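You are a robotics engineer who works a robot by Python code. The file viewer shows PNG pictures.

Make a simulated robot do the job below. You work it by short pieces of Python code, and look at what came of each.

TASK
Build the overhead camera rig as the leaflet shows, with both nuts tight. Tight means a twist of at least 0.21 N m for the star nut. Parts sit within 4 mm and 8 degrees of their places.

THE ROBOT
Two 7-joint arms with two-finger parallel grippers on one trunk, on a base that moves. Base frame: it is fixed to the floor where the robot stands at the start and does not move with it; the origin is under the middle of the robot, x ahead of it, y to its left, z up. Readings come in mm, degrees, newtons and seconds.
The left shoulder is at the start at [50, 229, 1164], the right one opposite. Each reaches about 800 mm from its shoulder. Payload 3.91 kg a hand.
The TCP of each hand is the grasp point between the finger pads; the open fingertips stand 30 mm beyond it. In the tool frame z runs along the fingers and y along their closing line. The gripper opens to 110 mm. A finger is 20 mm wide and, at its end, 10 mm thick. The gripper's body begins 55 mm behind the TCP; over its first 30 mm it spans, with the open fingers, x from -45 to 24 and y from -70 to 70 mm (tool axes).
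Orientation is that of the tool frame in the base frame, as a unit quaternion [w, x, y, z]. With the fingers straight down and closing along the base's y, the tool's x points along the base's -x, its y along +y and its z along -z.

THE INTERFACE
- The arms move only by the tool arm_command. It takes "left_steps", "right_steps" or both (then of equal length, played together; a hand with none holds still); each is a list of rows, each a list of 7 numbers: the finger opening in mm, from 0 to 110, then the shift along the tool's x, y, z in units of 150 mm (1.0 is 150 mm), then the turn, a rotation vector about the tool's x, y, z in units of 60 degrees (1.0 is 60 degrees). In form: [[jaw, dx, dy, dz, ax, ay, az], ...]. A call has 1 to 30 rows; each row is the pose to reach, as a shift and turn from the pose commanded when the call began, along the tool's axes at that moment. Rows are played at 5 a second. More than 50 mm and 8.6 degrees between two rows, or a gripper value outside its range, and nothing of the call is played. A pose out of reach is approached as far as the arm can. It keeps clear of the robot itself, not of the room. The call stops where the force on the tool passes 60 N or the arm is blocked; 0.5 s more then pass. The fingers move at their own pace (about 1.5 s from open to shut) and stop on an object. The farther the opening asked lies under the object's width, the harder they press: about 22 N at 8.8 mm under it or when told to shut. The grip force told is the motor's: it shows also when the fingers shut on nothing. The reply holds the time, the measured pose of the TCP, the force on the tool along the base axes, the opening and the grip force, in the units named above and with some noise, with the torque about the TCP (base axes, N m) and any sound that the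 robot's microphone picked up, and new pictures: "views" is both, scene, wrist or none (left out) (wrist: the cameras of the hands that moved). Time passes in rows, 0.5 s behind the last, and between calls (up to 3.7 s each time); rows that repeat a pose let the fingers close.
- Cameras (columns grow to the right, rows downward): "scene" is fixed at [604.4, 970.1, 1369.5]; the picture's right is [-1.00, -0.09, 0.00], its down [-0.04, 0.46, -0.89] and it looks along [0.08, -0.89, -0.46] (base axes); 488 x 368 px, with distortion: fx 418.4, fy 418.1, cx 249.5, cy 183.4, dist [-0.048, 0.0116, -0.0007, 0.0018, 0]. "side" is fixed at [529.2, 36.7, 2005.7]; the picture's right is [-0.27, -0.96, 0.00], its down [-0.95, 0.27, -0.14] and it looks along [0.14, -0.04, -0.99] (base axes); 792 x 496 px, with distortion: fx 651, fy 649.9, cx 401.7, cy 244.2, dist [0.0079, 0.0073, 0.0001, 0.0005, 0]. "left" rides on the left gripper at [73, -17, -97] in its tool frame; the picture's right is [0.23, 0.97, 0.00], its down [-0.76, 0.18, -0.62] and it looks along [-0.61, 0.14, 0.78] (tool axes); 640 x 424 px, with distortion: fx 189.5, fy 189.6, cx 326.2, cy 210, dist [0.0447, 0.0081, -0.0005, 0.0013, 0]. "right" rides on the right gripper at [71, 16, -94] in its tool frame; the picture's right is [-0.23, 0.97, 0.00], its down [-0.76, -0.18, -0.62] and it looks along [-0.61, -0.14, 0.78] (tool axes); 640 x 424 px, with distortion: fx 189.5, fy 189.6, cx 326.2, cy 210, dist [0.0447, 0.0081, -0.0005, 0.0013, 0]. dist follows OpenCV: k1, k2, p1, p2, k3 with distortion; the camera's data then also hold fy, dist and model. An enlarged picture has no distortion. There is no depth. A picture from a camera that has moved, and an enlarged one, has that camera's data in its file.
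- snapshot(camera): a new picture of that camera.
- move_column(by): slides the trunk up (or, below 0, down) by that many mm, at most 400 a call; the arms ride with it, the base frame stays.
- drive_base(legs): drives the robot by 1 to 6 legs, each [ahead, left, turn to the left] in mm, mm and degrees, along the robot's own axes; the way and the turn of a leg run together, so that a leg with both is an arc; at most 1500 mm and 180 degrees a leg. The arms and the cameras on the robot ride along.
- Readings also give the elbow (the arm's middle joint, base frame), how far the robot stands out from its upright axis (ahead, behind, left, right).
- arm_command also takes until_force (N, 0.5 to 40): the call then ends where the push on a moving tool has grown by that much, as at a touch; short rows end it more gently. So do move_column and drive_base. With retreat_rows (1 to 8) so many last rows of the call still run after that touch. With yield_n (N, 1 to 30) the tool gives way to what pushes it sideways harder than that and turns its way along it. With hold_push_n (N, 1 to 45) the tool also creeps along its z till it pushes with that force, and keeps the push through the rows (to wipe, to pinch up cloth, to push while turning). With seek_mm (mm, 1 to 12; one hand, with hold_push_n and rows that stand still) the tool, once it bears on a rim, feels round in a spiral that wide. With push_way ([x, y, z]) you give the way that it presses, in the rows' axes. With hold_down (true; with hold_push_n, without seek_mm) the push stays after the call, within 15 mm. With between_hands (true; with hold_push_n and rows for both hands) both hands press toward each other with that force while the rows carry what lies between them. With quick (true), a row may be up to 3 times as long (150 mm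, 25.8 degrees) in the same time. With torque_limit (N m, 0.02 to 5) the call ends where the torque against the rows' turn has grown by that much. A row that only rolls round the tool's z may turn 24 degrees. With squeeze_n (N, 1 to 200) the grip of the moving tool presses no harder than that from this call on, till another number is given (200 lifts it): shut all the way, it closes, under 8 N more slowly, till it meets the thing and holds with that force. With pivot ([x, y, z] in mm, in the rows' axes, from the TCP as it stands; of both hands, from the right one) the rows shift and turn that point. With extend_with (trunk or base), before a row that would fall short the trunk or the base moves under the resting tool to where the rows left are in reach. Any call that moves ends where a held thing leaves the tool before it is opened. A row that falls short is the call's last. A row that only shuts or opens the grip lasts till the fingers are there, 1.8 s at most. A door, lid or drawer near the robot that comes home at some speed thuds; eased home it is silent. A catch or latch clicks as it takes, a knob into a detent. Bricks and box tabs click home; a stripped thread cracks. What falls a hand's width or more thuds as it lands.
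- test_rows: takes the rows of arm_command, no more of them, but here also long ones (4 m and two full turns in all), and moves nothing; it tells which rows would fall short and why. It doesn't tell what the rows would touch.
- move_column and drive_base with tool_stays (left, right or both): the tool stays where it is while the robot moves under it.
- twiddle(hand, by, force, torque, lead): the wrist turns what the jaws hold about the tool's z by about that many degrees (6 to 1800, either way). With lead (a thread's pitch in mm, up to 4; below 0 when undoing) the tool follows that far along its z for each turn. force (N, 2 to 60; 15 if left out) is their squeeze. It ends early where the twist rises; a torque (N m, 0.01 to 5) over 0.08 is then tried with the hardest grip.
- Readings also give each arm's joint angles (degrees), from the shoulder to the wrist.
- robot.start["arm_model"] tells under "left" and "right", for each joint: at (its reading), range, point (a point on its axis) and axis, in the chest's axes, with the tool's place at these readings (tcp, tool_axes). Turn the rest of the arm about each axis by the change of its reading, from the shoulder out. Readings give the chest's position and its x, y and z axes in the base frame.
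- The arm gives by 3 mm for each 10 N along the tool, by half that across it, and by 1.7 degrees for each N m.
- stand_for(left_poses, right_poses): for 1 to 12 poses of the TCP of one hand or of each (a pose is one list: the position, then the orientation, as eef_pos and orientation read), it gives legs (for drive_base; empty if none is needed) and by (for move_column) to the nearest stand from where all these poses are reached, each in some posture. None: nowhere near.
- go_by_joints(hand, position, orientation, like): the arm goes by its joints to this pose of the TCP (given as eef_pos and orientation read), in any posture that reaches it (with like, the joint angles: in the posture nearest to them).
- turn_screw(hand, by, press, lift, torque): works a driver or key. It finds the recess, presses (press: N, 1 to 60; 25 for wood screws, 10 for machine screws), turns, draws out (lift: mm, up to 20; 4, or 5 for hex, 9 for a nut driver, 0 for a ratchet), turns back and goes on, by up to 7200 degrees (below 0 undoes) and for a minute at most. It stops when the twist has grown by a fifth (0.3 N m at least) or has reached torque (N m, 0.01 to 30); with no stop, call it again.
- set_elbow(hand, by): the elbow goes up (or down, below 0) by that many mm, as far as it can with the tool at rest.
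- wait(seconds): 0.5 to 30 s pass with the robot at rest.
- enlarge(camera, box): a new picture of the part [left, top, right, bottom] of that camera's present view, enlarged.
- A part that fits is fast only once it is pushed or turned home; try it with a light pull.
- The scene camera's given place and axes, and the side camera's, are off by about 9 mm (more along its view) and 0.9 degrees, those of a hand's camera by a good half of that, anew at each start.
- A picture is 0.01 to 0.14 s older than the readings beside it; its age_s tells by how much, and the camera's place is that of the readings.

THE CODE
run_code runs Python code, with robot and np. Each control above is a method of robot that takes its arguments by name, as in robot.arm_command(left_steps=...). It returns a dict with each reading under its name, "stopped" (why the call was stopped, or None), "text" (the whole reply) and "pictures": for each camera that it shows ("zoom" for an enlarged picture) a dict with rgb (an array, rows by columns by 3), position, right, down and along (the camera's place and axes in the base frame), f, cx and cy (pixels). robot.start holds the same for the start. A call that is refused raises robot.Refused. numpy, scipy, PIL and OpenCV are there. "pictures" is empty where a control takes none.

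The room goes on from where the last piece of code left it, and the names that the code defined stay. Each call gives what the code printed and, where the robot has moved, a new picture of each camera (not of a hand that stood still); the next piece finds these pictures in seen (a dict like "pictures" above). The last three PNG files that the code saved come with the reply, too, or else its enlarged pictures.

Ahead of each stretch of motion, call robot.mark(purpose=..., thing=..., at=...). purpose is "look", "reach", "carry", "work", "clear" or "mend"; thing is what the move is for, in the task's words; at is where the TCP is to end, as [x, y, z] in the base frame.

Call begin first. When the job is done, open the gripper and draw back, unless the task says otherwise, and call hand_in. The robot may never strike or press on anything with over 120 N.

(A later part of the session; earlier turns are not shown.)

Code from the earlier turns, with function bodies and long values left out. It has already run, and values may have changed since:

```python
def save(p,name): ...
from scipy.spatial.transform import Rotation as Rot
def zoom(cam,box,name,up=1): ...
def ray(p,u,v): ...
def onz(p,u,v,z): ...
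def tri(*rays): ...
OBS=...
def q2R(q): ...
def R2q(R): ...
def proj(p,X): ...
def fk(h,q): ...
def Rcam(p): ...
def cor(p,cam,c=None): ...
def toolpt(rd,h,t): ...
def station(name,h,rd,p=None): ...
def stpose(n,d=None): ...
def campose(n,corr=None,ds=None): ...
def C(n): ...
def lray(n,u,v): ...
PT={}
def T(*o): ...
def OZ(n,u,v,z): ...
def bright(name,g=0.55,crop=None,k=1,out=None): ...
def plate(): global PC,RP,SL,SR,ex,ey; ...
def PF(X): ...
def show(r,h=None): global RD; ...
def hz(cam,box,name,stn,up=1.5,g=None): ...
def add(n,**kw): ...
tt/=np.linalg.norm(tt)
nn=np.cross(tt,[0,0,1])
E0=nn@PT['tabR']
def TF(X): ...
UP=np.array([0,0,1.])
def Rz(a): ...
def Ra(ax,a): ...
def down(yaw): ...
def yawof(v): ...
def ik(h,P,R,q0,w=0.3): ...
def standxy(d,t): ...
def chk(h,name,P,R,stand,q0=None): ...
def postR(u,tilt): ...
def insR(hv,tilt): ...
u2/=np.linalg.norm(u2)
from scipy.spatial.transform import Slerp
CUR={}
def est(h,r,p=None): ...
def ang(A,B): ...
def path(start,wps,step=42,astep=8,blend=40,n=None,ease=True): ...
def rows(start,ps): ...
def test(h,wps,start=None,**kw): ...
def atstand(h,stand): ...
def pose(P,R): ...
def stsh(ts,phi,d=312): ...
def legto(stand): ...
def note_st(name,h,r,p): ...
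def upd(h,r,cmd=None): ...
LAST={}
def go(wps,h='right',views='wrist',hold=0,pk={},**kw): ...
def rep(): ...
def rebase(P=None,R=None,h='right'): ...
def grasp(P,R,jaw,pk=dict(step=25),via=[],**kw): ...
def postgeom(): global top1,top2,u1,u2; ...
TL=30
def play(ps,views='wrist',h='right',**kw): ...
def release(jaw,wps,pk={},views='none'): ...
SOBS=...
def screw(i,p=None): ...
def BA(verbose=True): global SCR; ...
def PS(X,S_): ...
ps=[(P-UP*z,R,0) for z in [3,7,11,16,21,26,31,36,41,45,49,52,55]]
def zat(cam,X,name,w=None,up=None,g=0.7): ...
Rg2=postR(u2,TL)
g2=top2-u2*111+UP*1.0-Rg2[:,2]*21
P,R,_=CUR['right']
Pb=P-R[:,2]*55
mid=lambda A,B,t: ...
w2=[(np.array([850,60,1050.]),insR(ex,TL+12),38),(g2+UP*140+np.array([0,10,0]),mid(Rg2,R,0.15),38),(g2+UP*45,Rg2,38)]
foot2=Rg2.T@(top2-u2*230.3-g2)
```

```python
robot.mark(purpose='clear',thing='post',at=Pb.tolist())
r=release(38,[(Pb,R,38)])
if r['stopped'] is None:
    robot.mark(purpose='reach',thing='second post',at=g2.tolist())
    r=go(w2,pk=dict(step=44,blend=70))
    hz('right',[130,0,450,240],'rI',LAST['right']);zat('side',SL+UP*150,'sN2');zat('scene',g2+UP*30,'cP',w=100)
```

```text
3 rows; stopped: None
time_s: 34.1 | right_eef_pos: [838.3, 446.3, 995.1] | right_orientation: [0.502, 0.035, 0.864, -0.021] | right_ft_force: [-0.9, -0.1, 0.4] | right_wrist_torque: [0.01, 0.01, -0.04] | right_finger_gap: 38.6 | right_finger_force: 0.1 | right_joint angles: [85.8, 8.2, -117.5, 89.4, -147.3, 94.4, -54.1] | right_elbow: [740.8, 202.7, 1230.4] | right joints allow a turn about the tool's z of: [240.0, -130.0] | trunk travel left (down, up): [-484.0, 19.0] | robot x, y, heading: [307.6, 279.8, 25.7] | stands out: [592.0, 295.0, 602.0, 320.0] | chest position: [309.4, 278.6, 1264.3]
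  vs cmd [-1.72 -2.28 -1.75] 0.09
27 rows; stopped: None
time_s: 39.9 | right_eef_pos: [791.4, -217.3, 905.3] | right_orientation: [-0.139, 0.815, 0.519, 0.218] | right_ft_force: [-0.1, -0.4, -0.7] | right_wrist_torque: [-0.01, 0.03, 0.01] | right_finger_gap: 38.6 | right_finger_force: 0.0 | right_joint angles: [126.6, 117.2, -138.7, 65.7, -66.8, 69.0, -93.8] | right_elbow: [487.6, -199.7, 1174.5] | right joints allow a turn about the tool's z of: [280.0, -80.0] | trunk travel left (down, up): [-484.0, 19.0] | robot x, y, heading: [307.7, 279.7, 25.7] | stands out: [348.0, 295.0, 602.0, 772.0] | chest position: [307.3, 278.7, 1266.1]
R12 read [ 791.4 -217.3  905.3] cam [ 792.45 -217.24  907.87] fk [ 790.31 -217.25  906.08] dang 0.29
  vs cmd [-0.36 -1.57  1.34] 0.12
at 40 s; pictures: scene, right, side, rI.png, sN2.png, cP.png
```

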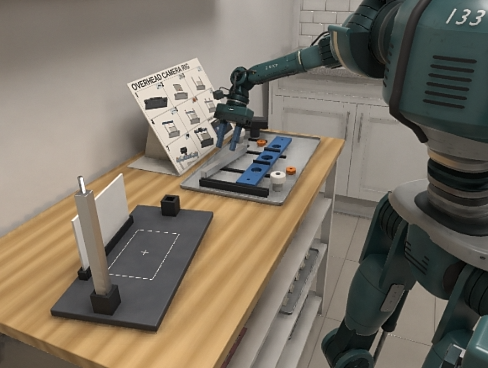

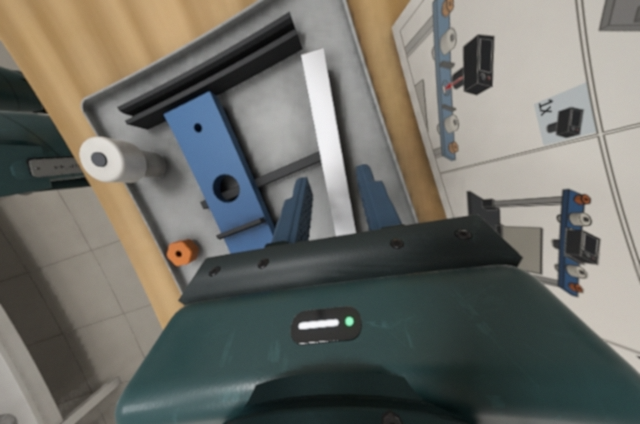

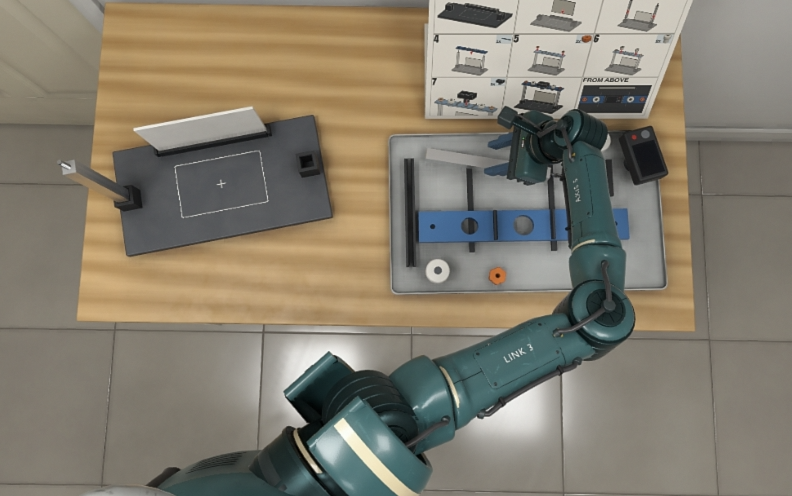

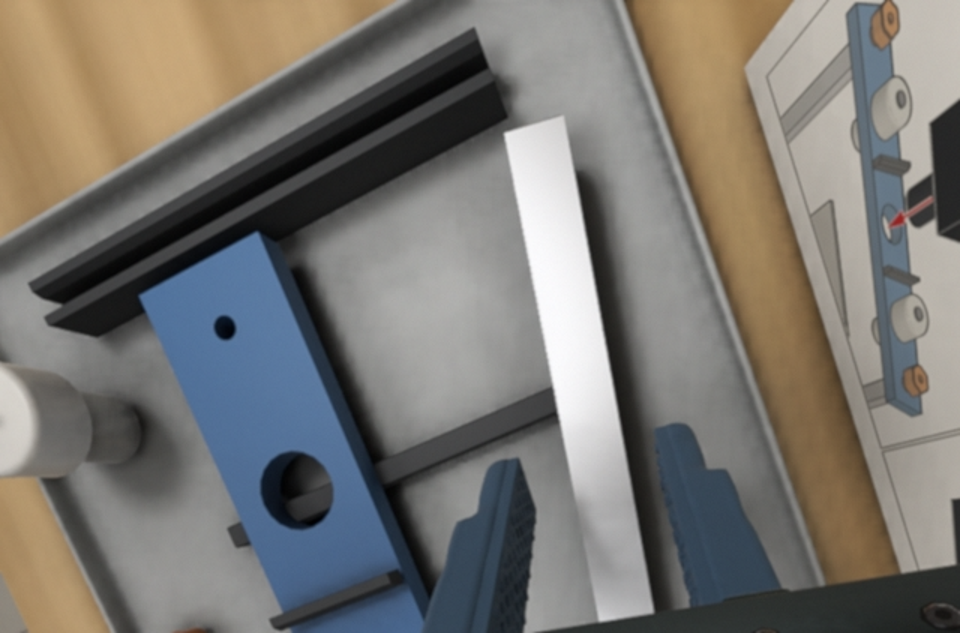

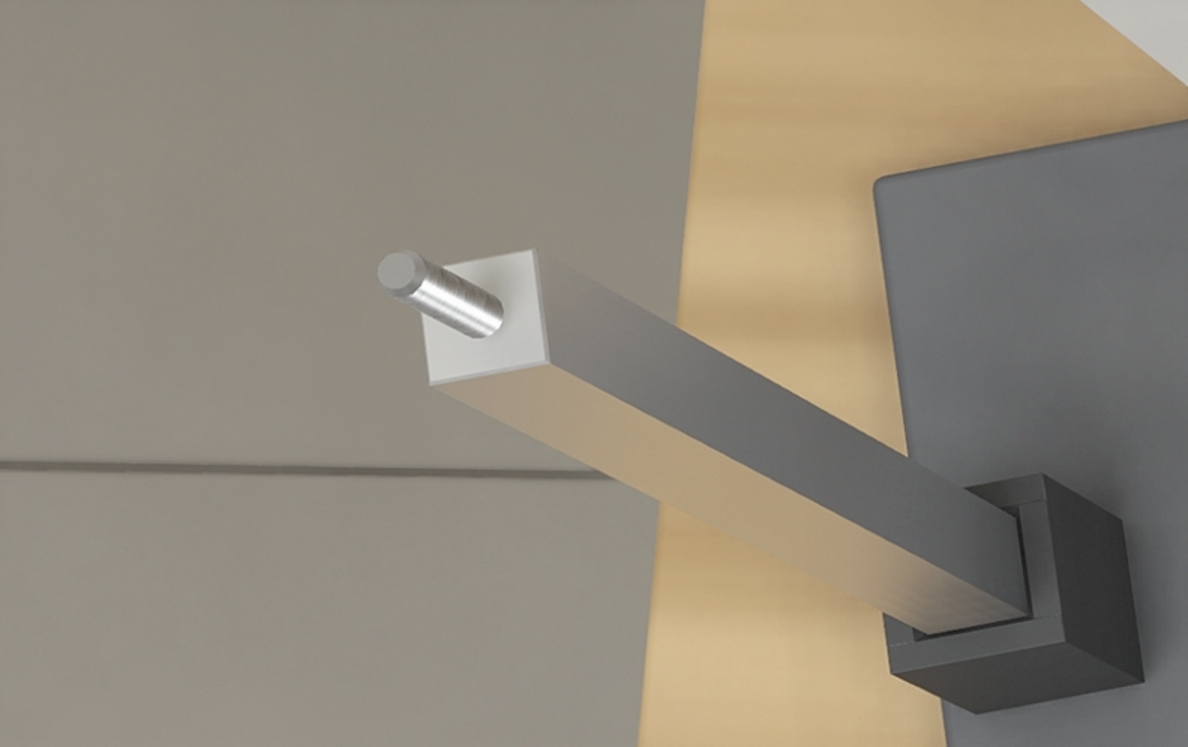

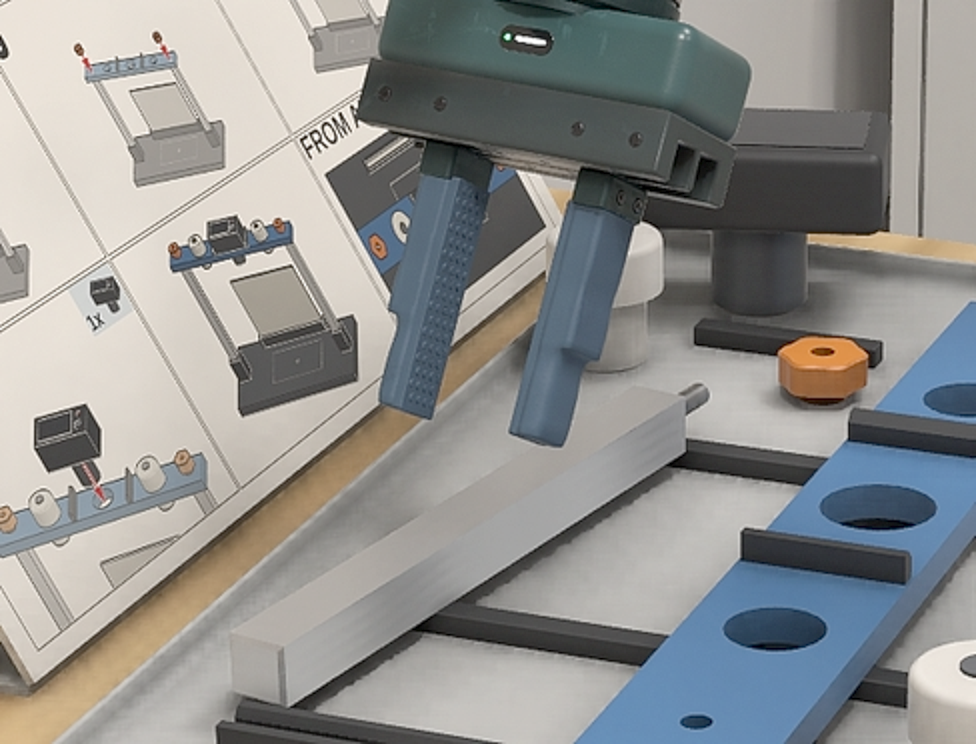

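```python
OBS['p2_fl']=[('sC',281,151),('rI',563.5,115.5),('cP',230.5,629)]
OBS['p2_nl']=[('sC',271,219),('rI',503,133),('cP',286,645)]
OBS['p2_nr']=[('sE',133,412),('cP',685,395)]
OBS['br_fl']=[('sD',224.5,56.5),('rI',258,231)];OBS['br_nl']=[('sD',227.5,255),('rI',138,294.5)]
add('rI',brL=(225,327.5),brL2=(297,490));add('cP',brL=(696.5,722),brL2=(775,629),brC=(878,507.5))
SOBS.append(('cP','R12',[(636.5,139.5),(578,128.5),(440.5,103.5),(385,93)]))
BA(['p2','br']);plate();rep()
top2=(PT['p2_nr']+PT['p2_fr'])/2-UP*10;u2=top2-((PT['p2_nl']+PT['p2_fl'])/2-UP*10);print(u2);u2[2]=0;u2/=np.linalg.norm(u2)
Rg2=postR(u2,TL);g2=top2-u2*111+UP*1.0-Rg2[:,2]*21;print(g2,stpose('R12')[0],ang(stpose('R12')[1],Rg2))
foot2=Rg2.T@(top2-u2*230.3-g2);RiR=insR(ey,TL);iR=SR+UP*12-RiR@foot2
w3=[(g2+UP*90-nn*10,Rg2,0),(np.array([810,-150,1050.]),insR(Rz(15)@ex,TL+18),0),(iR+UP*35,RiR,0),(iR,RiR,0)]
test('right',[(g2,Rg2,0)]+w3,blend=60)
for P,R,j in path((g2,Rg2,0),w3,blend=60): print(TF(P).round(),TF(P+R@foot2).round(),TF(P+R@(foot2+Rg2.T@u2*258)).round(),TF(P-R[:,2]*190).round())
```

```text
side [ 0.43 -0.01  0.21] [ 0.42  3.29 -0.51]
scene [ 0.3  -0.2   0.13] [-2.4   4.61  6.65]
left [ 0.23  0.35 -0.36] [3.38 1.39 0.59]
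right [ 0.69 -0.38 -0.02] [ -4.25   4.85 -15.1 ]
brR [ 628.28 -391.97  843.65] [0.  0.1 0.  0.1 0.2]
brR2 [ 645.58 -327.29  843.7 ] [0.1 0.  0.1 0.2 0.1 0.3 0.1]
brC [ 670.84 -232.76  843.61] [0.  0.2 0.3 0.5 0.5 0.7 0.3 0.2 0.1]
brL2 [ 696.21 -138.03  843.7 ] [0.1 0.3 0.4 0.3 0.2 0.3 0.1]
br_fr [ 648.72 -423.23  843.42] [0.1 0.3 0.4]
br_nr [ 594.97 -408.74  843.63] [0.1 0.3 0.2]
p2_fr [ 758.5  -311.12  850.98] [0.1 0.1]
brL [713.59 -73.51 843.74] [0.1 0.3 0.1 0.2 0.1]
p2_fl [ 855.13 -104.55  852.41] [0.5 0.3 0.2]
p2_nl [836.88 -95.93 852.29] [0.2 0.1 0.1]
p2_nr [ 740.23 -302.16  852.18] [0. 0.]
br_fl [746.86 -56.5  843.75] [0.1 0.1]
br_nl [692.78 -41.84 844.11] [0. 0.]
tool [0.6 0.1 0.5 0.7 0.9 0.9 0.7 0.8 0.5 0.7 0.5 0.3 0.2 0.3 0.4 1.3 1.3 1.  0.1 0.1 0.1 0.1 0.1 0.1 0.1 0.1 0.2 0.1 0.1 0.4 0.1 0.1 0.4 0.1 0.1 0.  0.1 0.1] [ 22.86  46.02  25.19 -63.18]
span 329.99213814861986
[911.17 442.42 877.29] [883.79 113.57 877.33] [897.48 277.99 837.85] -4.759869366868405
R2 read-ba [ 1.12 -0.64 -1.24] fk-ba [1.09 0.57 0.19] cam-ba(tool) [-0.59  1.34 -1.15] rot cam [-0.11 -0.04 -0.05] rot read [ 0.    0.02 -0.02]
R4 read-ba [ 0.7  -0.11 -1.56] fk-ba [-0.38 -1.06 -1.4 ] cam-ba(tool) [-1.23  0.9  -1.36] rot cam [-0.05  0.06  0.08] rot read [ 0.11  0.03 -0.02]
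R5 read-ba [-0.13 -1.18 -0.82] fk-ba [-1.05 -0.74 -1.38] cam-ba(tool) [ 0.17  1.17 -0.82] rot cam [-0.14  0.12 -0.01] rot read [ 0.14 -0.12  0.01]
R6 read-ba [-0.22 -0.49 -0.56] fk-ba [-0.73 -1.19 -0.29] cam-ba(tool) [ 0.45 -0.06 -0.77] rot cam [-0.13 -0.02  0.04] rot read [ 0.05 -0.06  0.  ]
R7 read-ba [-0.24  0.21  0.05] fk-ba [-0.8   0.45 -1.03] cam-ba(tool) [-0.19  0.26  0.05] rot cam [-0.12  0.08  0.  ] rot read [ 0.12 -0.08 -0.  ]
R8 read-ba [-0.19 -1.19 -2.06] fk-ba [ 0.86 -0.34 -1.41] cam-ba(tool) [ 0.4  -1.02 -1.02] rot cam [-0.03  0.01 -0.  ] rot read [ 0.04 -0.03 -0.13]
R9 read-ba [-0.46  0.42 -0.6 ] fk-ba [ 0.65 -0.56 -1.66] cam-ba(tool) [ 0.04  0.55 -0.66] rot cam [-0.1   0.07  0.08] rot read [ 0.1  -0.07 -0.08]
R10 read-ba [-0.72 -0.63 -0.36] fk-ba [-0.46 -1.14  0.09] cam-ba(tool) [-0.64  0.68  0.4 ] rot cam [-0.04  0.03  0.01] rot read [ 0.04 -0.03 -0.01]
R11 read-ba [-0.03 -1.12 -0.69] fk-ba [ 1.19 -1.16 -1.52] cam-ba(tool) [-0.57  1.12 -0.4 ] rot cam [-0.12  0.03  0.03] rot read [ 0.12 -0.03 -0.03]
R12 read-ba [-0.06 -0.29 -0.94] fk-ba [-1.14 -0.23 -0.16] cam-ba(tool) [ 1.    1.   -1.31] rot cam [-0.01  0.1   0.18] rot read [-0.03 -0.15  0.04]
[ -96.64 -206.4    -0.77]
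[ 791.98 -215.63  860.77] [ 791.46 -217.01  906.24] 0.16511973629731272
test right right hand would fall short: row 26, 27, 28, 29, 30 (row 26: joint 2, 7 at its end (1 is at the shoulder); short by 5.0 mm and 43.0 degrees; another posture of the arm reaches the last pose; with extend_with the robot looks for a place from which the rows are in reach)
[294.  23. 881.] [312. 152. 862.] [ 276. -104.  862.] [ 280.  -71. 1046.]
[290.  24. 922.] [308. 153. 903.] [ 271. -103.  903.] [ 276.  -70. 1086.]
[288.  32. 953.] [304. 161. 933.] [274. -95. 935.] [ 274.  -60. 1119.]
[288.  34. 959.] [292. 163. 932.] [288. -95. 947.] [ 272.  -51. 1128.]
[288.  37. 964.] [281. 163. 931.] [303. -92. 959.] [ 269.  -42. 1136.]
[289.  39. 970.] [270. 163. 930.] [316. -87. 973.] [ 265.  -33. 1144.]
[289.  42. 975.] [261. 161. 927.] [329. -81. 987.] [ 260.  -24. 1151.]
[289.  45. 981.] [252. 158. 925.] [ 341.  -72. 1002.] [ 255.  -16. 1157.]
[289.  48. 986.] [245. 154. 922.] [ 351.  -61. 1017.] [ 249.   -8. 1163.]
[290.  52. 992.] [240. 149. 919.] [ 360.  -49. 1032.] [ 242.   -0. 1168.]
[290.  55. 998.] [236. 143. 917.] [ 368.  -35. 1048.] [ 236.    7. 1173.]
[ 290.   59. 1003.] [233. 137. 914.] [ 373.  -20. 1064.] [ 229.   14. 1177.]
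[ 291.   63. 1009.] [233. 130. 912.] [ 377.   -4. 1078.] [ 222.   19. 1180.]
[ 291.   68. 1014.] [234. 123. 910.] [ 378.   13. 1093.] [ 215.   24. 1182.]
[ 292.   72. 1018.] [236. 116. 908.] [ 378.   31. 1106.] [ 208.   29. 1183.]
[ 292.   76. 1023.] [240. 110. 907.] [ 376.   49. 1118.] [ 202.   32. 1184.]
[ 292.   81. 1027.] [246. 103. 906.] [ 371.   67. 1129.] [ 196.   35. 1184.]
[ 293.   86. 1031.] [253.  98. 906.] [ 365.   85. 1138.] [ 190.   37. 1183.]
[ 293.   91. 1034.] [262.  93. 907.] [ 357.  103. 1146.] [ 185.   39. 1181.]
[ 293.   96. 1037.] [271.  89. 908.] [ 347.  120. 1153.] [ 181.   40. 1180.]
[ 294.  114. 1045.] [277. 105. 915.] [ 341.  142. 1162.] [ 185.   42. 1183.]
[ 294.  137. 1050.] [280. 130. 920.] [ 336.  168. 1169.] [ 194.   47. 1184.]
[ 294.  162. 1051.] [282. 158. 921.] [ 330.  195. 1171.] [ 205.   56. 1181.]
[ 294.  188. 1052.] [284. 187. 921.] [ 324.  221. 1173.] [ 218.   67. 1177.]
[ 293.  214. 1052.] [286. 215. 921.] [ 317.  247. 1175.] [ 233.   80. 1172.]
[ 293.  240. 1052.] [288. 244. 921.] [ 311.  271. 1177.] [ 250.   95. 1168.]
[ 293.  266. 1053.] [289. 274. 922.] [ 305.  295. 1178.] [ 267.  113. 1163.]
[ 293.  292. 1053.] [289. 303. 923.] [ 299.  318. 1180.] [ 286.  133. 1158.]
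[ 293.  313. 1052.] [289. 328. 922.] [ 294.  337. 1180.] [ 305.  152. 1153.]
[ 293.  330. 1050.] [289. 348. 920.] [ 289.  349. 1178.] [ 325.  169. 1145.]
[ 293.  346. 1033.] [289. 365. 904.] [ 289.  365. 1162.] [ 327.  185. 1128.]
[ 293.  346. 1019.] [289. 365. 889.] [ 289.  365. 1147.] [ 327.  185. 1114.]
at 40 s; pictures: scene, side
```

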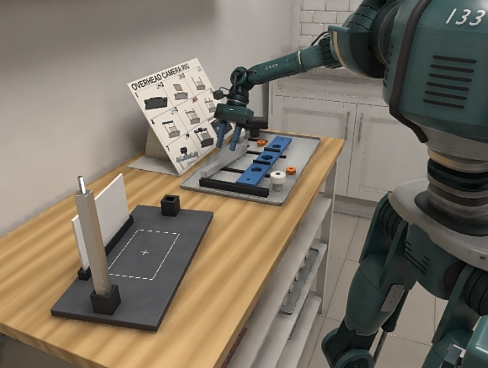

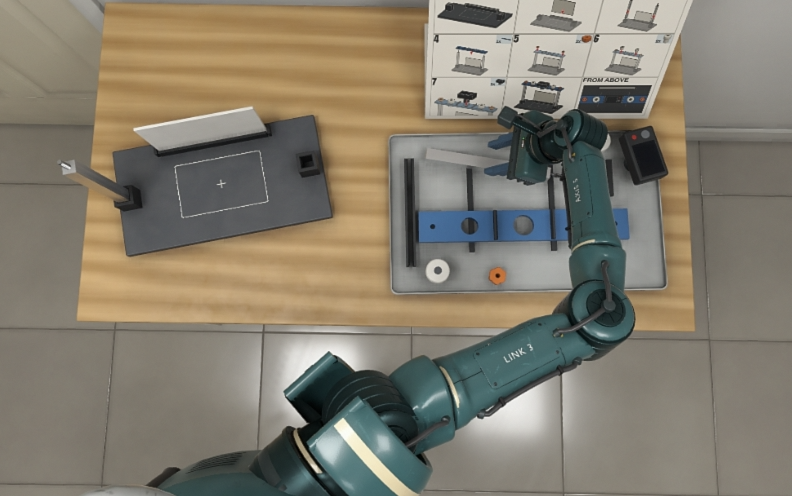

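```python
rv=Rot.from_matrix(RiR@Rg2.T).as_rotvec();th=np.linalg.norm(rv);axs=rv/th;print(axs,np.degrees(th))
Rl=lambda t:Rot.from_rotvec(axs*(th-2*np.pi)*t).as_matrix()@Rg2
def W(d,t,z): return nn*(E0+d)+tt*t+UP*z
w3=[(g2+UP*80-nn*5,Rg2,0),(W(262,130,1015),Rl(.35),0),(W(270,240,1050),Rl(.68),0),(iR+UP*32,RiR,0),(iR,RiR,0)]
test('right',[(g2,Rg2,0)]+w3+[(iR-UP*55,RiR,0),(iR-UP*55-RiR[:,2]*55,RiR,0)],blend=50)
b=RD['robot x, y, heading'];stn=(-TF(np.array([b[0],b[1],0]))[0],TF(np.array([b[0],b[1],0]))[1],b[2]);q=RD['right_joint angles']
ps=path((g2,Rg2,0),w3,blend=50,astep=8.3);print(len(ps))
for i,(P,R,j) in enumerate(ps):
    if i%2==0 or i==len(ps)-1:
        print(TF(P).round(),TF(P+R@foot2).round(),TF(P+R@(foot2+Rg2.T@u2*258)).round(),TF(P+R@[90,16,-115]).round(),end=' ');q=chk('right','',P,R,stn,q)
```

```text
[ 0.18  0.69 -0.7 ] 165.66324885642962
test right right hand would fall short: row 17, 18, 19, 20, 21, 22, 23, 24, 25 (row 17: joint 2, 7 at its end (1 is at the shoulder); short by 11.0 mm and 6.0 degrees; another posture of the arm reaches the last pose; with extend_with the robot looks for a place from which the rows are in reach)
28
[295.  23. 881.] [313. 152. 862.] [ 276. -104.  862.] [ 314.   41. 1026.] r            dist 542 err 0.0 [ 134.  119. -144.   63.  -69.   69.  -95.] elbow [   3.  -43. 1157.]
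[288.  37. 944.] [300. 167. 926.] [278. -90. 924.] [ 297.   56. 1089.] r            dist 504 err 0.0 [ 112.  118. -126.   76.  -64.   66.  -93.] elbow [ -15.  -64. 1204.]
[282.  57. 964.] [272. 186. 947.] [302. -70. 944.] [ 258.   73. 1108.] r            dist 478 err 0.0 [ 100.  119. -120.   85.  -57.   58. -108.] elbow [ -28.  -73. 1230.]
[275.  82. 982.] [243. 208. 961.] [323. -38. 968.] [ 220.   89. 1118.] r            dist 452 err 0.0 [  88.  120. -114.   92.  -48.   49. -125.] elbow [ -33.  -77. 1260.]
[269. 108. 999.] [217. 225. 971.] [341.   1. 996.] [ 188.  100. 1121.] r            dist 431 err 0.0 [  91.  123. -113.   98.  -48.   47. -138.] elbow [ -48.  -80. 1254.]
[ 265.  135. 1013.] [198. 241. 974.] [ 357.   44. 1027.] [ 164.  109. 1117.] r            dist 417 err 0.0 [  99.  125. -115.  101.  -52.   48. -150.] elbow [ -59.  -81. 1230.]
[ 265.  162. 1025.] [187. 253. 971.] [ 368.   90. 1058.] [ 153.  113. 1106.] r            dist 410 err 0.0 [ 110.  127. -119.  103.  -57.   52. -161.] elbow [ -63.  -76. 1197.]
[ 266.  189. 1034.] [185. 265. 965.] [ 373.  139. 1088.] [ 152.  118. 1092.] r            dist 408 err 0.0 [ 124.  129. -123.  104.  -63.   59. -172.] elbow [ -59.  -62. 1153.]
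[ 269.  218. 1042.] [189. 278. 957.] [ 370.  187. 1117.] [ 162.  123. 1077.] r            dist 411 err 15.9 [ 163.  146. -125.  106.  -90.   91. -172.] elbow [ -38.   42. 1024.]
[ 273.  246. 1047.] [201. 291. 947.] [ 361.  234. 1141.] [ 182.  131. 1061.] r            dist 417 err 52.4 [ 162.  140. -131.  111.  -90.   85. -172.] elbow [ -21.   27. 1043.]
[ 277.  273. 1050.] [220. 307. 937.] [ 346.  277. 1160.] [ 210.  143. 1047.] r            dist 428 err 87.2 [ 147.  126. -137.  117.  -90.   62. -172.] elbow [  -2.  -24. 1114.]
[ 283.  301. 1051.] [244. 325. 928.] [ 326.  315. 1172.] [ 245.  160. 1036.] r            dist 441 err 0.0 [ -24.  116.  -31.   95. -145.  -53. -116.] elbow [ 121.   59. 1374.]
[ 288.  324. 1049.] [270. 343. 921.] [ 302.  343. 1177.] [ 282.  178. 1029.] r            dist 455 err 0.0 [ -35.  120.  -22.   91. -144.  -57. -129.] elbow [ 138.   89. 1375.]
[ 293.  346. 1034.] [289. 365. 904.] [ 289.  365. 1162.] [ 307.  201. 1013.] r            dist 468 err 0.0 [ -45.  121.  -13.   88. -145.  -57. -137.] elbow [ 153.  108. 1361.]
[ 293.  346. 1019.] [289. 365. 889.] [ 289.  365. 1147.] [307. 201. 999.] r            dist 472 err 0.0 [ -49.  120.  -10.   86. -144.  -57. -138.] elbow [ 157.  111. 1351.]
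at 40 s; pictures: scene, side
```

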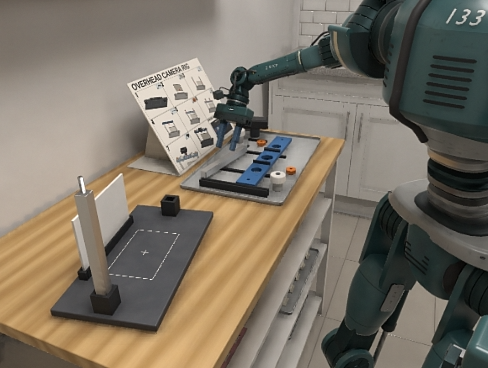

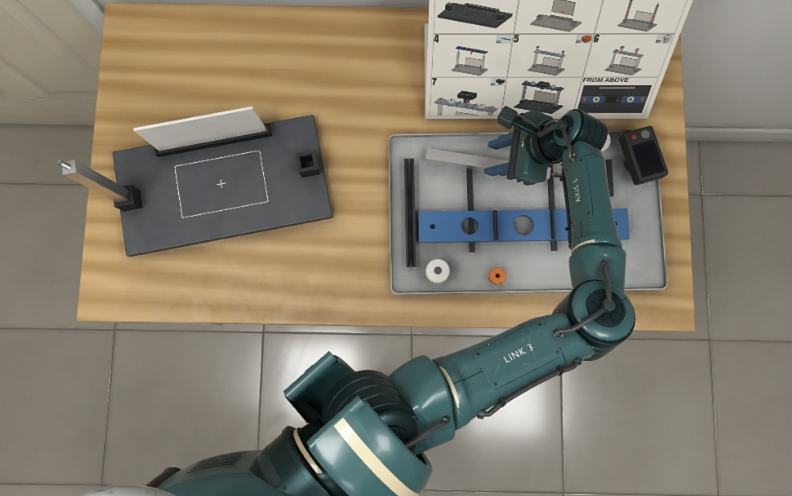

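```python
Rl=lambda t:Rot.from_rotvec(axs*th*t).as_matrix()@Rg2
w3=[(g2+UP*80-nn*5,Rg2,0),(W(262,130,1015),Rl(.35),0),(W(270,240,1050),Rl(.68),0),(iR+UP*32,RiR,0),(iR,RiR,0)]
test('right',[(g2,Rg2,0)]+w3+[(iR-UP*55,RiR,0),(iR-UP*55-RiR[:,2]*55,RiR,0)],blend=50)
q=RD['right_joint angles']
ps=path((g2,Rg2,0),w3,blend=50,astep=8);print(len(ps))
for i,(P,R,j) in enumerate(ps):
    if i%2==0 or i==len(ps)-1:
        print(TF(P).round(),TF(P+R@foot2).round(),TF(P+R@(foot2+Rg2.T@u2*258)).round(),TF(P+R@[90,16,-115]).round(),end=' ');q=chk('right','',P,R,stn,q)
```

```text
test right every row is in reach
25
[295.  23. 882.] [313. 152. 862.] [ 276. -104.  862.] [ 314.   41. 1026.] r            dist 542 err 0.0 [ 134.  119. -144.   63.  -69.   69.  -95.] elbow [   3.  -43. 1157.]
[287.  38. 945.] [312. 165. 924.] [261. -87. 928.] [ 316.   55. 1088.] r            dist 508 err 0.0 [ 109.  115. -126.   75.  -62.   67.  -84.] elbow [  -4.  -62. 1214.]
[281.  61. 967.] [325. 182. 939.] [227. -56. 959.] [ 339.   71. 1102.] r            dist 495 err 0.0 [  77.  109. -108.   79.  -46.   62.  -70.] elbow [  23.  -54. 1277.]
[273.  91. 988.] [333. 200. 948.] [197. -15. 992.] [ 357.   87. 1108.] r            dist 483 err 0.0 [ 55. 108. -91.  83. -39.  62. -54.] elbow [  38.  -42. 1307.]
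[ 267.  121. 1006.] [338. 218. 953.] [ 175.   32. 1028.] [ 371.   99. 1108.] r            dist 475 err 0.0 [ 43. 107. -79.  86. -35.  65. -37.] elbow [  49.  -33. 1321.]
[ 265.  152. 1021.] [341. 233. 952.] [ 164.   82. 1062.] [ 380.  109. 1101.] r            dist 472 err 0.0 [ 35. 106. -70.  86. -31.  67. -20.] elbow [  60.  -24. 1325.]
[ 266.  183. 1032.] [342. 249. 948.] [ 164.  134. 1094.] [ 385.  118. 1089.] r            dist 473 err 0.0 [ 29. 104. -62.  86. -28.  69.  -3.] elbow [  71.  -17. 1321.]
[ 269.  215. 1041.] [338. 267. 942.] [ 173.  186. 1124.] [ 382.  128. 1076.] r            dist 473 err 0.0 [ 25. 102. -56.  86. -26.  69.  15.] elbow [  80.  -11. 1313.]
[ 273.  247. 1047.] [330. 286. 936.] [ 191.  236. 1148.] [ 371.  139. 1061.] r            dist 473 err 0.0 [ 22.  99. -50.  86. -24.  68.  32.] elbow [  88.   -6. 1301.]
[ 278.  279. 1050.] [319. 307. 929.] [ 217.  282. 1165.] [ 355.  154. 1048.] r            dist 471 err 0.0 [ 21.  96. -47.  87. -23.  65.  49.] elbow [  95.   -2. 1285.]
[ 285.  310. 1050.] [305. 331. 923.] [ 249.  323. 1174.] [ 334.  172. 1036.] r            dist 469 err 0.0 [ 21.  92. -44.  87. -22.  61.  66.] elbow [ 101.    3. 1269.]
[ 290.  332. 1048.] [288. 351. 918.] [ 282.  350. 1176.] [ 308.  188. 1027.] r            dist 464 err 0.0 [ 21.  91. -44.  89. -21.  55.  81.] elbow [ 103.    5. 1259.]
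[ 293.  346. 1019.] [289. 365. 889.] [ 289.  365. 1147.] [307. 201. 999.] r            dist 472 err 0.0 [ 22.  85. -45.  86. -24.  53.  82.] elbow [ 110.   14. 1232.]
at 40 s; pictures: scene, side
```

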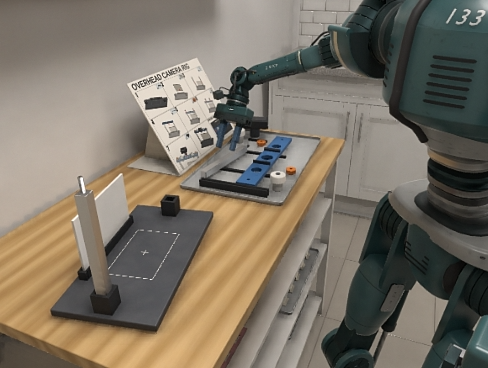

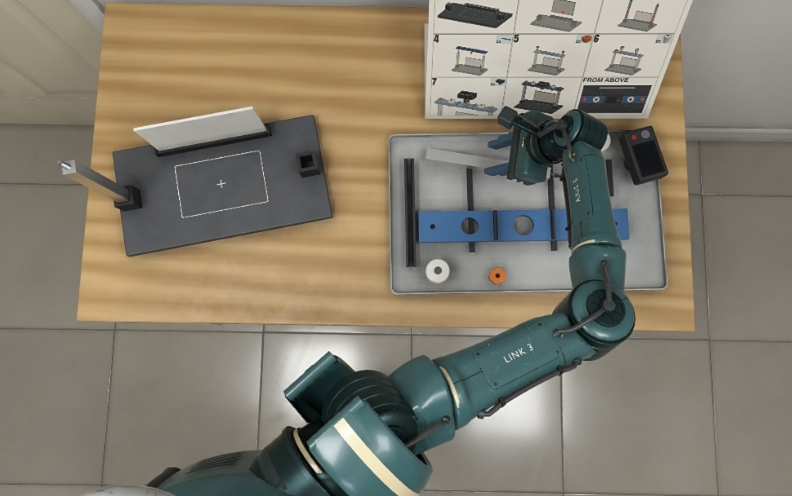

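```python
rebase(*stpose('R12'))
robot.mark(purpose='reach',thing='second post',at=g2.tolist())
r=grasp(g2,Rg2,38,pk=dict(step=22))
if r['stopped'] is None and 17<r['right_finger_gap']<22:
    robot.mark(purpose='carry',thing='second post',at=(iR-UP*52).tolist())
    r=go(w3,pk=dict(blend=50,astep=7.6))
    hz('right',[230,0,430,130],'rJ',LAST['right'],g=0.7);zat('scene',SR+UP*125,'cQ',w=190);zat('side',SR+UP*120,'sO',w=150)
```

```text
5 rows; stopped: None
time_s: 41.9 | right_eef_pos: [790.2, -214.8, 858.5] | right_orientation: [-0.138, 0.817, 0.515, 0.218] | right_ft_force: [0.3, 0.3, 0.3] | right_wrist_torque: [0.0, 0.01, -0.01] | right_finger_gap: 19.6 | right_finger_force: 22.3 | right_joint angles: [142.6, 122.3, -146.6, 59.1, -76.4, 70.9, -96.4] | right_elbow: [496.4, -179.8, 1131.2] | right joints allow a turn about the tool's z of: [260.0, -70.0] | trunk travel left (down, up): [-484.0, 19.0] | robot x, y, heading: [307.7, 279.7, 25.7] | stands out: [348.0, 295.0, 602.0, 769.0] | chest position: [307.3, 278.8, 1266.1]
R13 read [ 790.2 -214.8  858.5] cam [ 790.8  -214.99  860.68] fk [ 790.27 -215.43  860.38] dang 0.25
  vs cmd [-1.48  0.73 -1.18] 0.48
26 rows; stopped: None
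time_s: 47.6 | right_eef_pos: [883.9, 95.0, 1015.7] | right_orientation: [0.366, -0.586, 0.64, 0.337] | right_ft_force: [0.4, -0.1, -0.7] | right_wrist_torque: [-0.02, 0.0, -0.02] | right_finger_gap: 19.5 | right_finger_force: 21.9 | right_joint angles: [98.5, 85.0, -128.3, 86.0, -13.4, 50.8, 74.8] | right_elbow: [626.9, -163.3, 1259.6] | right joints allow a turn about the tool's z of: [100.0, -250.0] | trunk travel left (down, up): [-484.0, 19.0] | robot x, y, heading: [307.6, 279.7, 25.7] | stands out: [472.0, 295.0, 602.0, 612.0] | chest position: [308.7, 278.1, 1266.0]
R14 read [ 883.9   95.  1015.7] cam [ 883.99   96.08 1017.36] fk [ 884.71   94.1  1016.26] dang 0.10
  vs cmd [ 1.75  1.09 -2.6 ] 0.45
at 48 s; pictures: scene, right, side, rJ.png, cQ.png, sO.png
```

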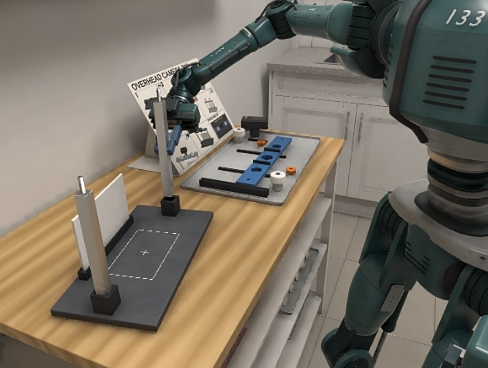

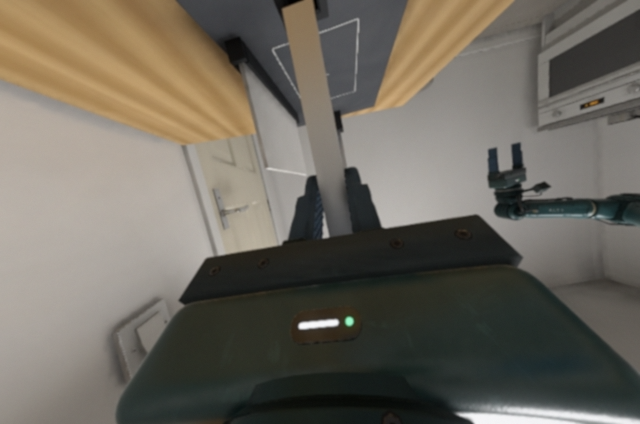

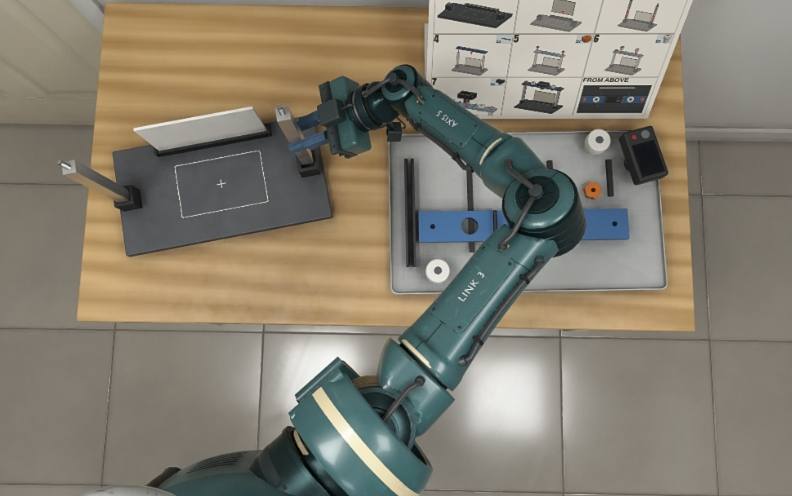

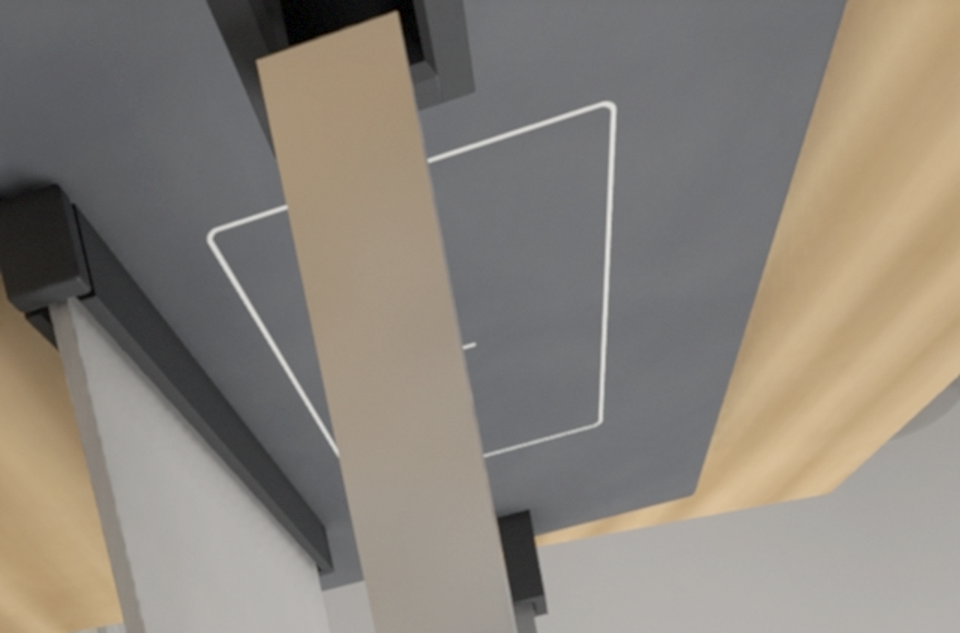

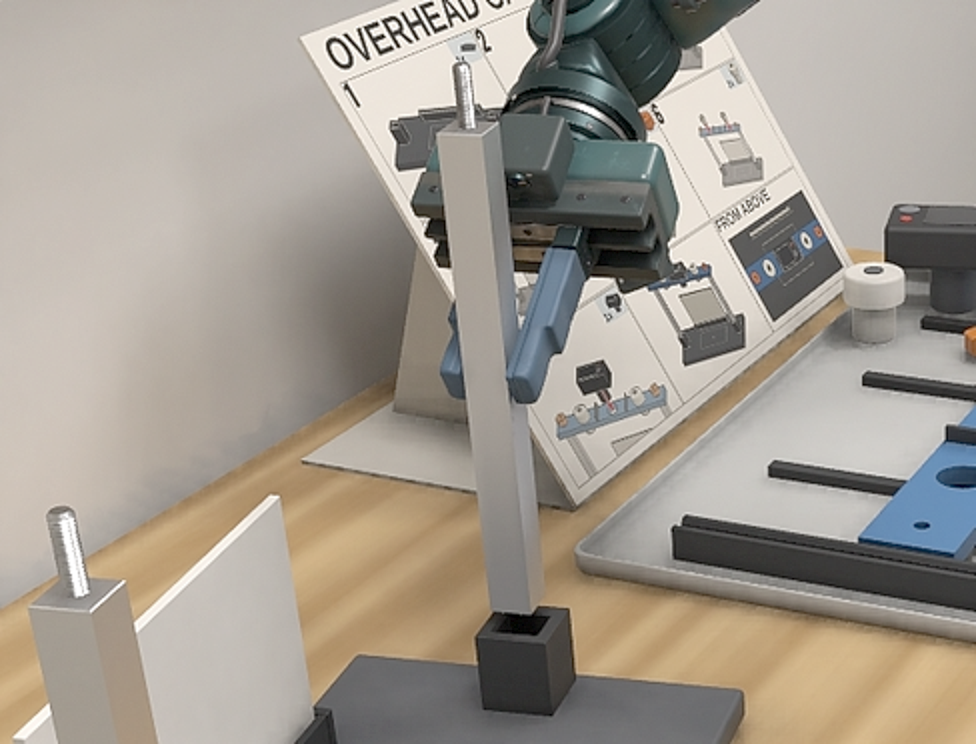

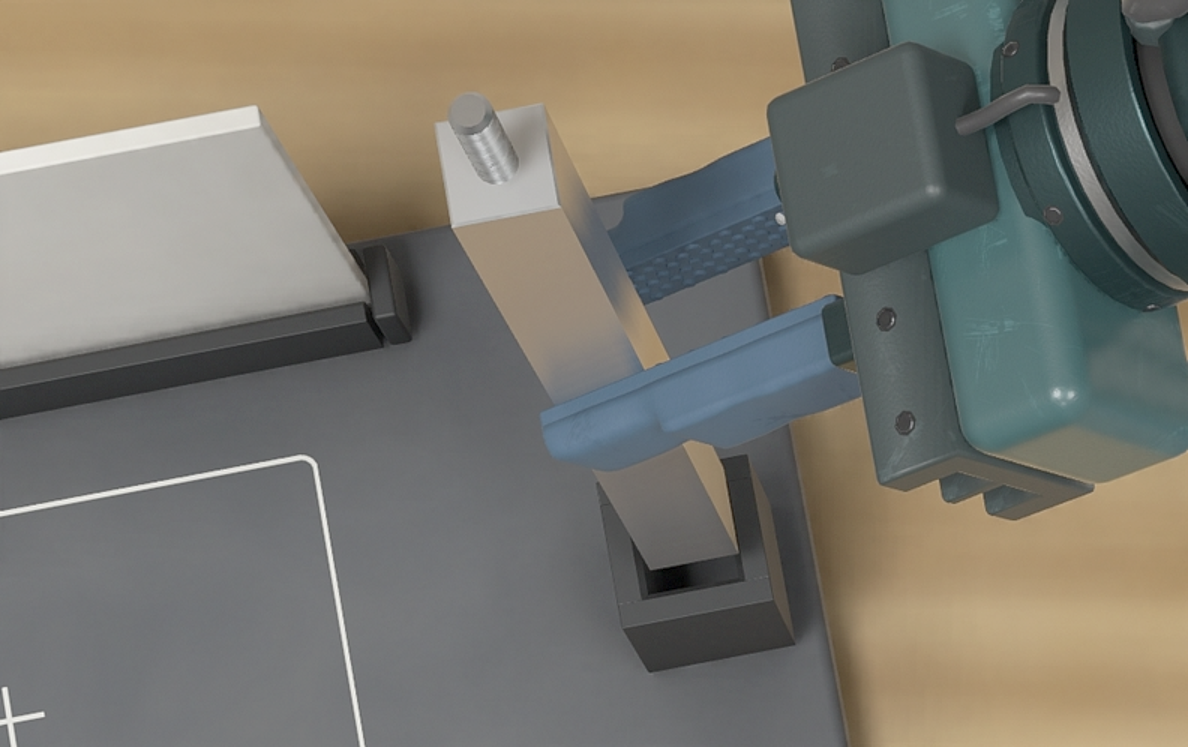

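```python
for nm,o in dict(top_nl=[('cQ',481,135),('sO',453,228)],top_fl=[('cQ',437,132),('sO',435,123)],tip=[('cQ',461,65),('sO',469,110.5)],foot_nl=[('cQ',531,612),('sO',650,570)],foot_nr=[('cQ',543,591),('sO',737,553),('rJ',398,11)]).items():
    X,e=T(*o);print(nm,PS(X,SR),e,PS(T(*o[:2])[0],SR))
print(PS(OZ('sO',650,570,SR[2]+11),SR),PS(OZ('sO',737,553,SR[2]+11),SR),'sock',PS(OZ('sO',772,600,SR[2]),SR),PS(OZ('sO',623,628,SR[2]),SR))
```

```text
top_nl [ -7.88   8.86 237.8 ] [0.6, 0.6] [ -7.88   8.86 237.8 ]
top_fl [ 11.8    8.69 238.18] [0.3, 0.3] [ 11.8    8.69 238.18]
tip [  2.19  -0.92 264.38] [0.3, 0.3] [  2.19  -0.92 264.38]
foot_nl [-8.05  7.81 10.87] [0.4, 0.4] [-8.05  7.81 10.87]
foot_nr [ -8.   -11.44  12.07] [1.1, 0.9, 0.6] [ -7.54 -11.86  11.4 ]
[-8.46  7.71 11.  ] [ -8.34 -12.04  11.  ] sock [-17.26 -16.97   0.  ] [-17.19  17.08   0.  ]
at 48 s; pictures: none, as the robot has not moved
```

```python
P,R,_=CUR['right'];P=P-ex*1.7+ey*2.0
robot.mark(purpose='carry',thing='second post',at=(P-UP*48).tolist())
ps=[(P-UP*z,R,0) for z in [2.5,6,10,15,20,25,30,35,40,44,48,51,54]]
r=play(ps,until_force=12)
zat('side',SR+UP*150,'sP');zat('scene',SR+UP*190,'cR')
```

```text
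13 rows; stopped: stopped in row 13 (right hand): the force on the tool changed by as much as was asked; the commanded pose now lies on the row's line, as far along as the tool got
time_s: 51.0 | right_eef_pos: [882.0, 96.5, 966.2] | right_orientation: [0.368, -0.585, 0.638, 0.339] | right_ft_force: [0.8, 0.7, 2.1] | right_wrist_torque: [0.09, 0.03, -0.04] | right_finger_gap: 19.5 | right_finger_force: 21.7 | right_joint angles: [82.1, 80.5, -120.4, 81.1, -4.4, 49.7, 63.8] | right_elbow: [646.4, -147.4, 1244.0] | right joints allow a turn about the tool's z of: [110.0, -240.0] | trunk travel left (down, up): [-485.0, 18.0] | robot x, y, heading: [307.7, 279.8, 25.7] | stands out: [470.0, 295.0, 602.0, 608.0] | chest position: [308.3, 278.3, 1265.9] | stopped in row 13 (right hand): the force on the tool changed by as much as was asked; the commanded pose now lies on the row's line, as far along as the tool got
R15 read [882.   96.5 966.2] cam [881.42  96.92 969.61] fk [882.56  95.58 968.94] dang 0.08
at 51 s; pictures: scene, right, side, sP.png, cR.png
```

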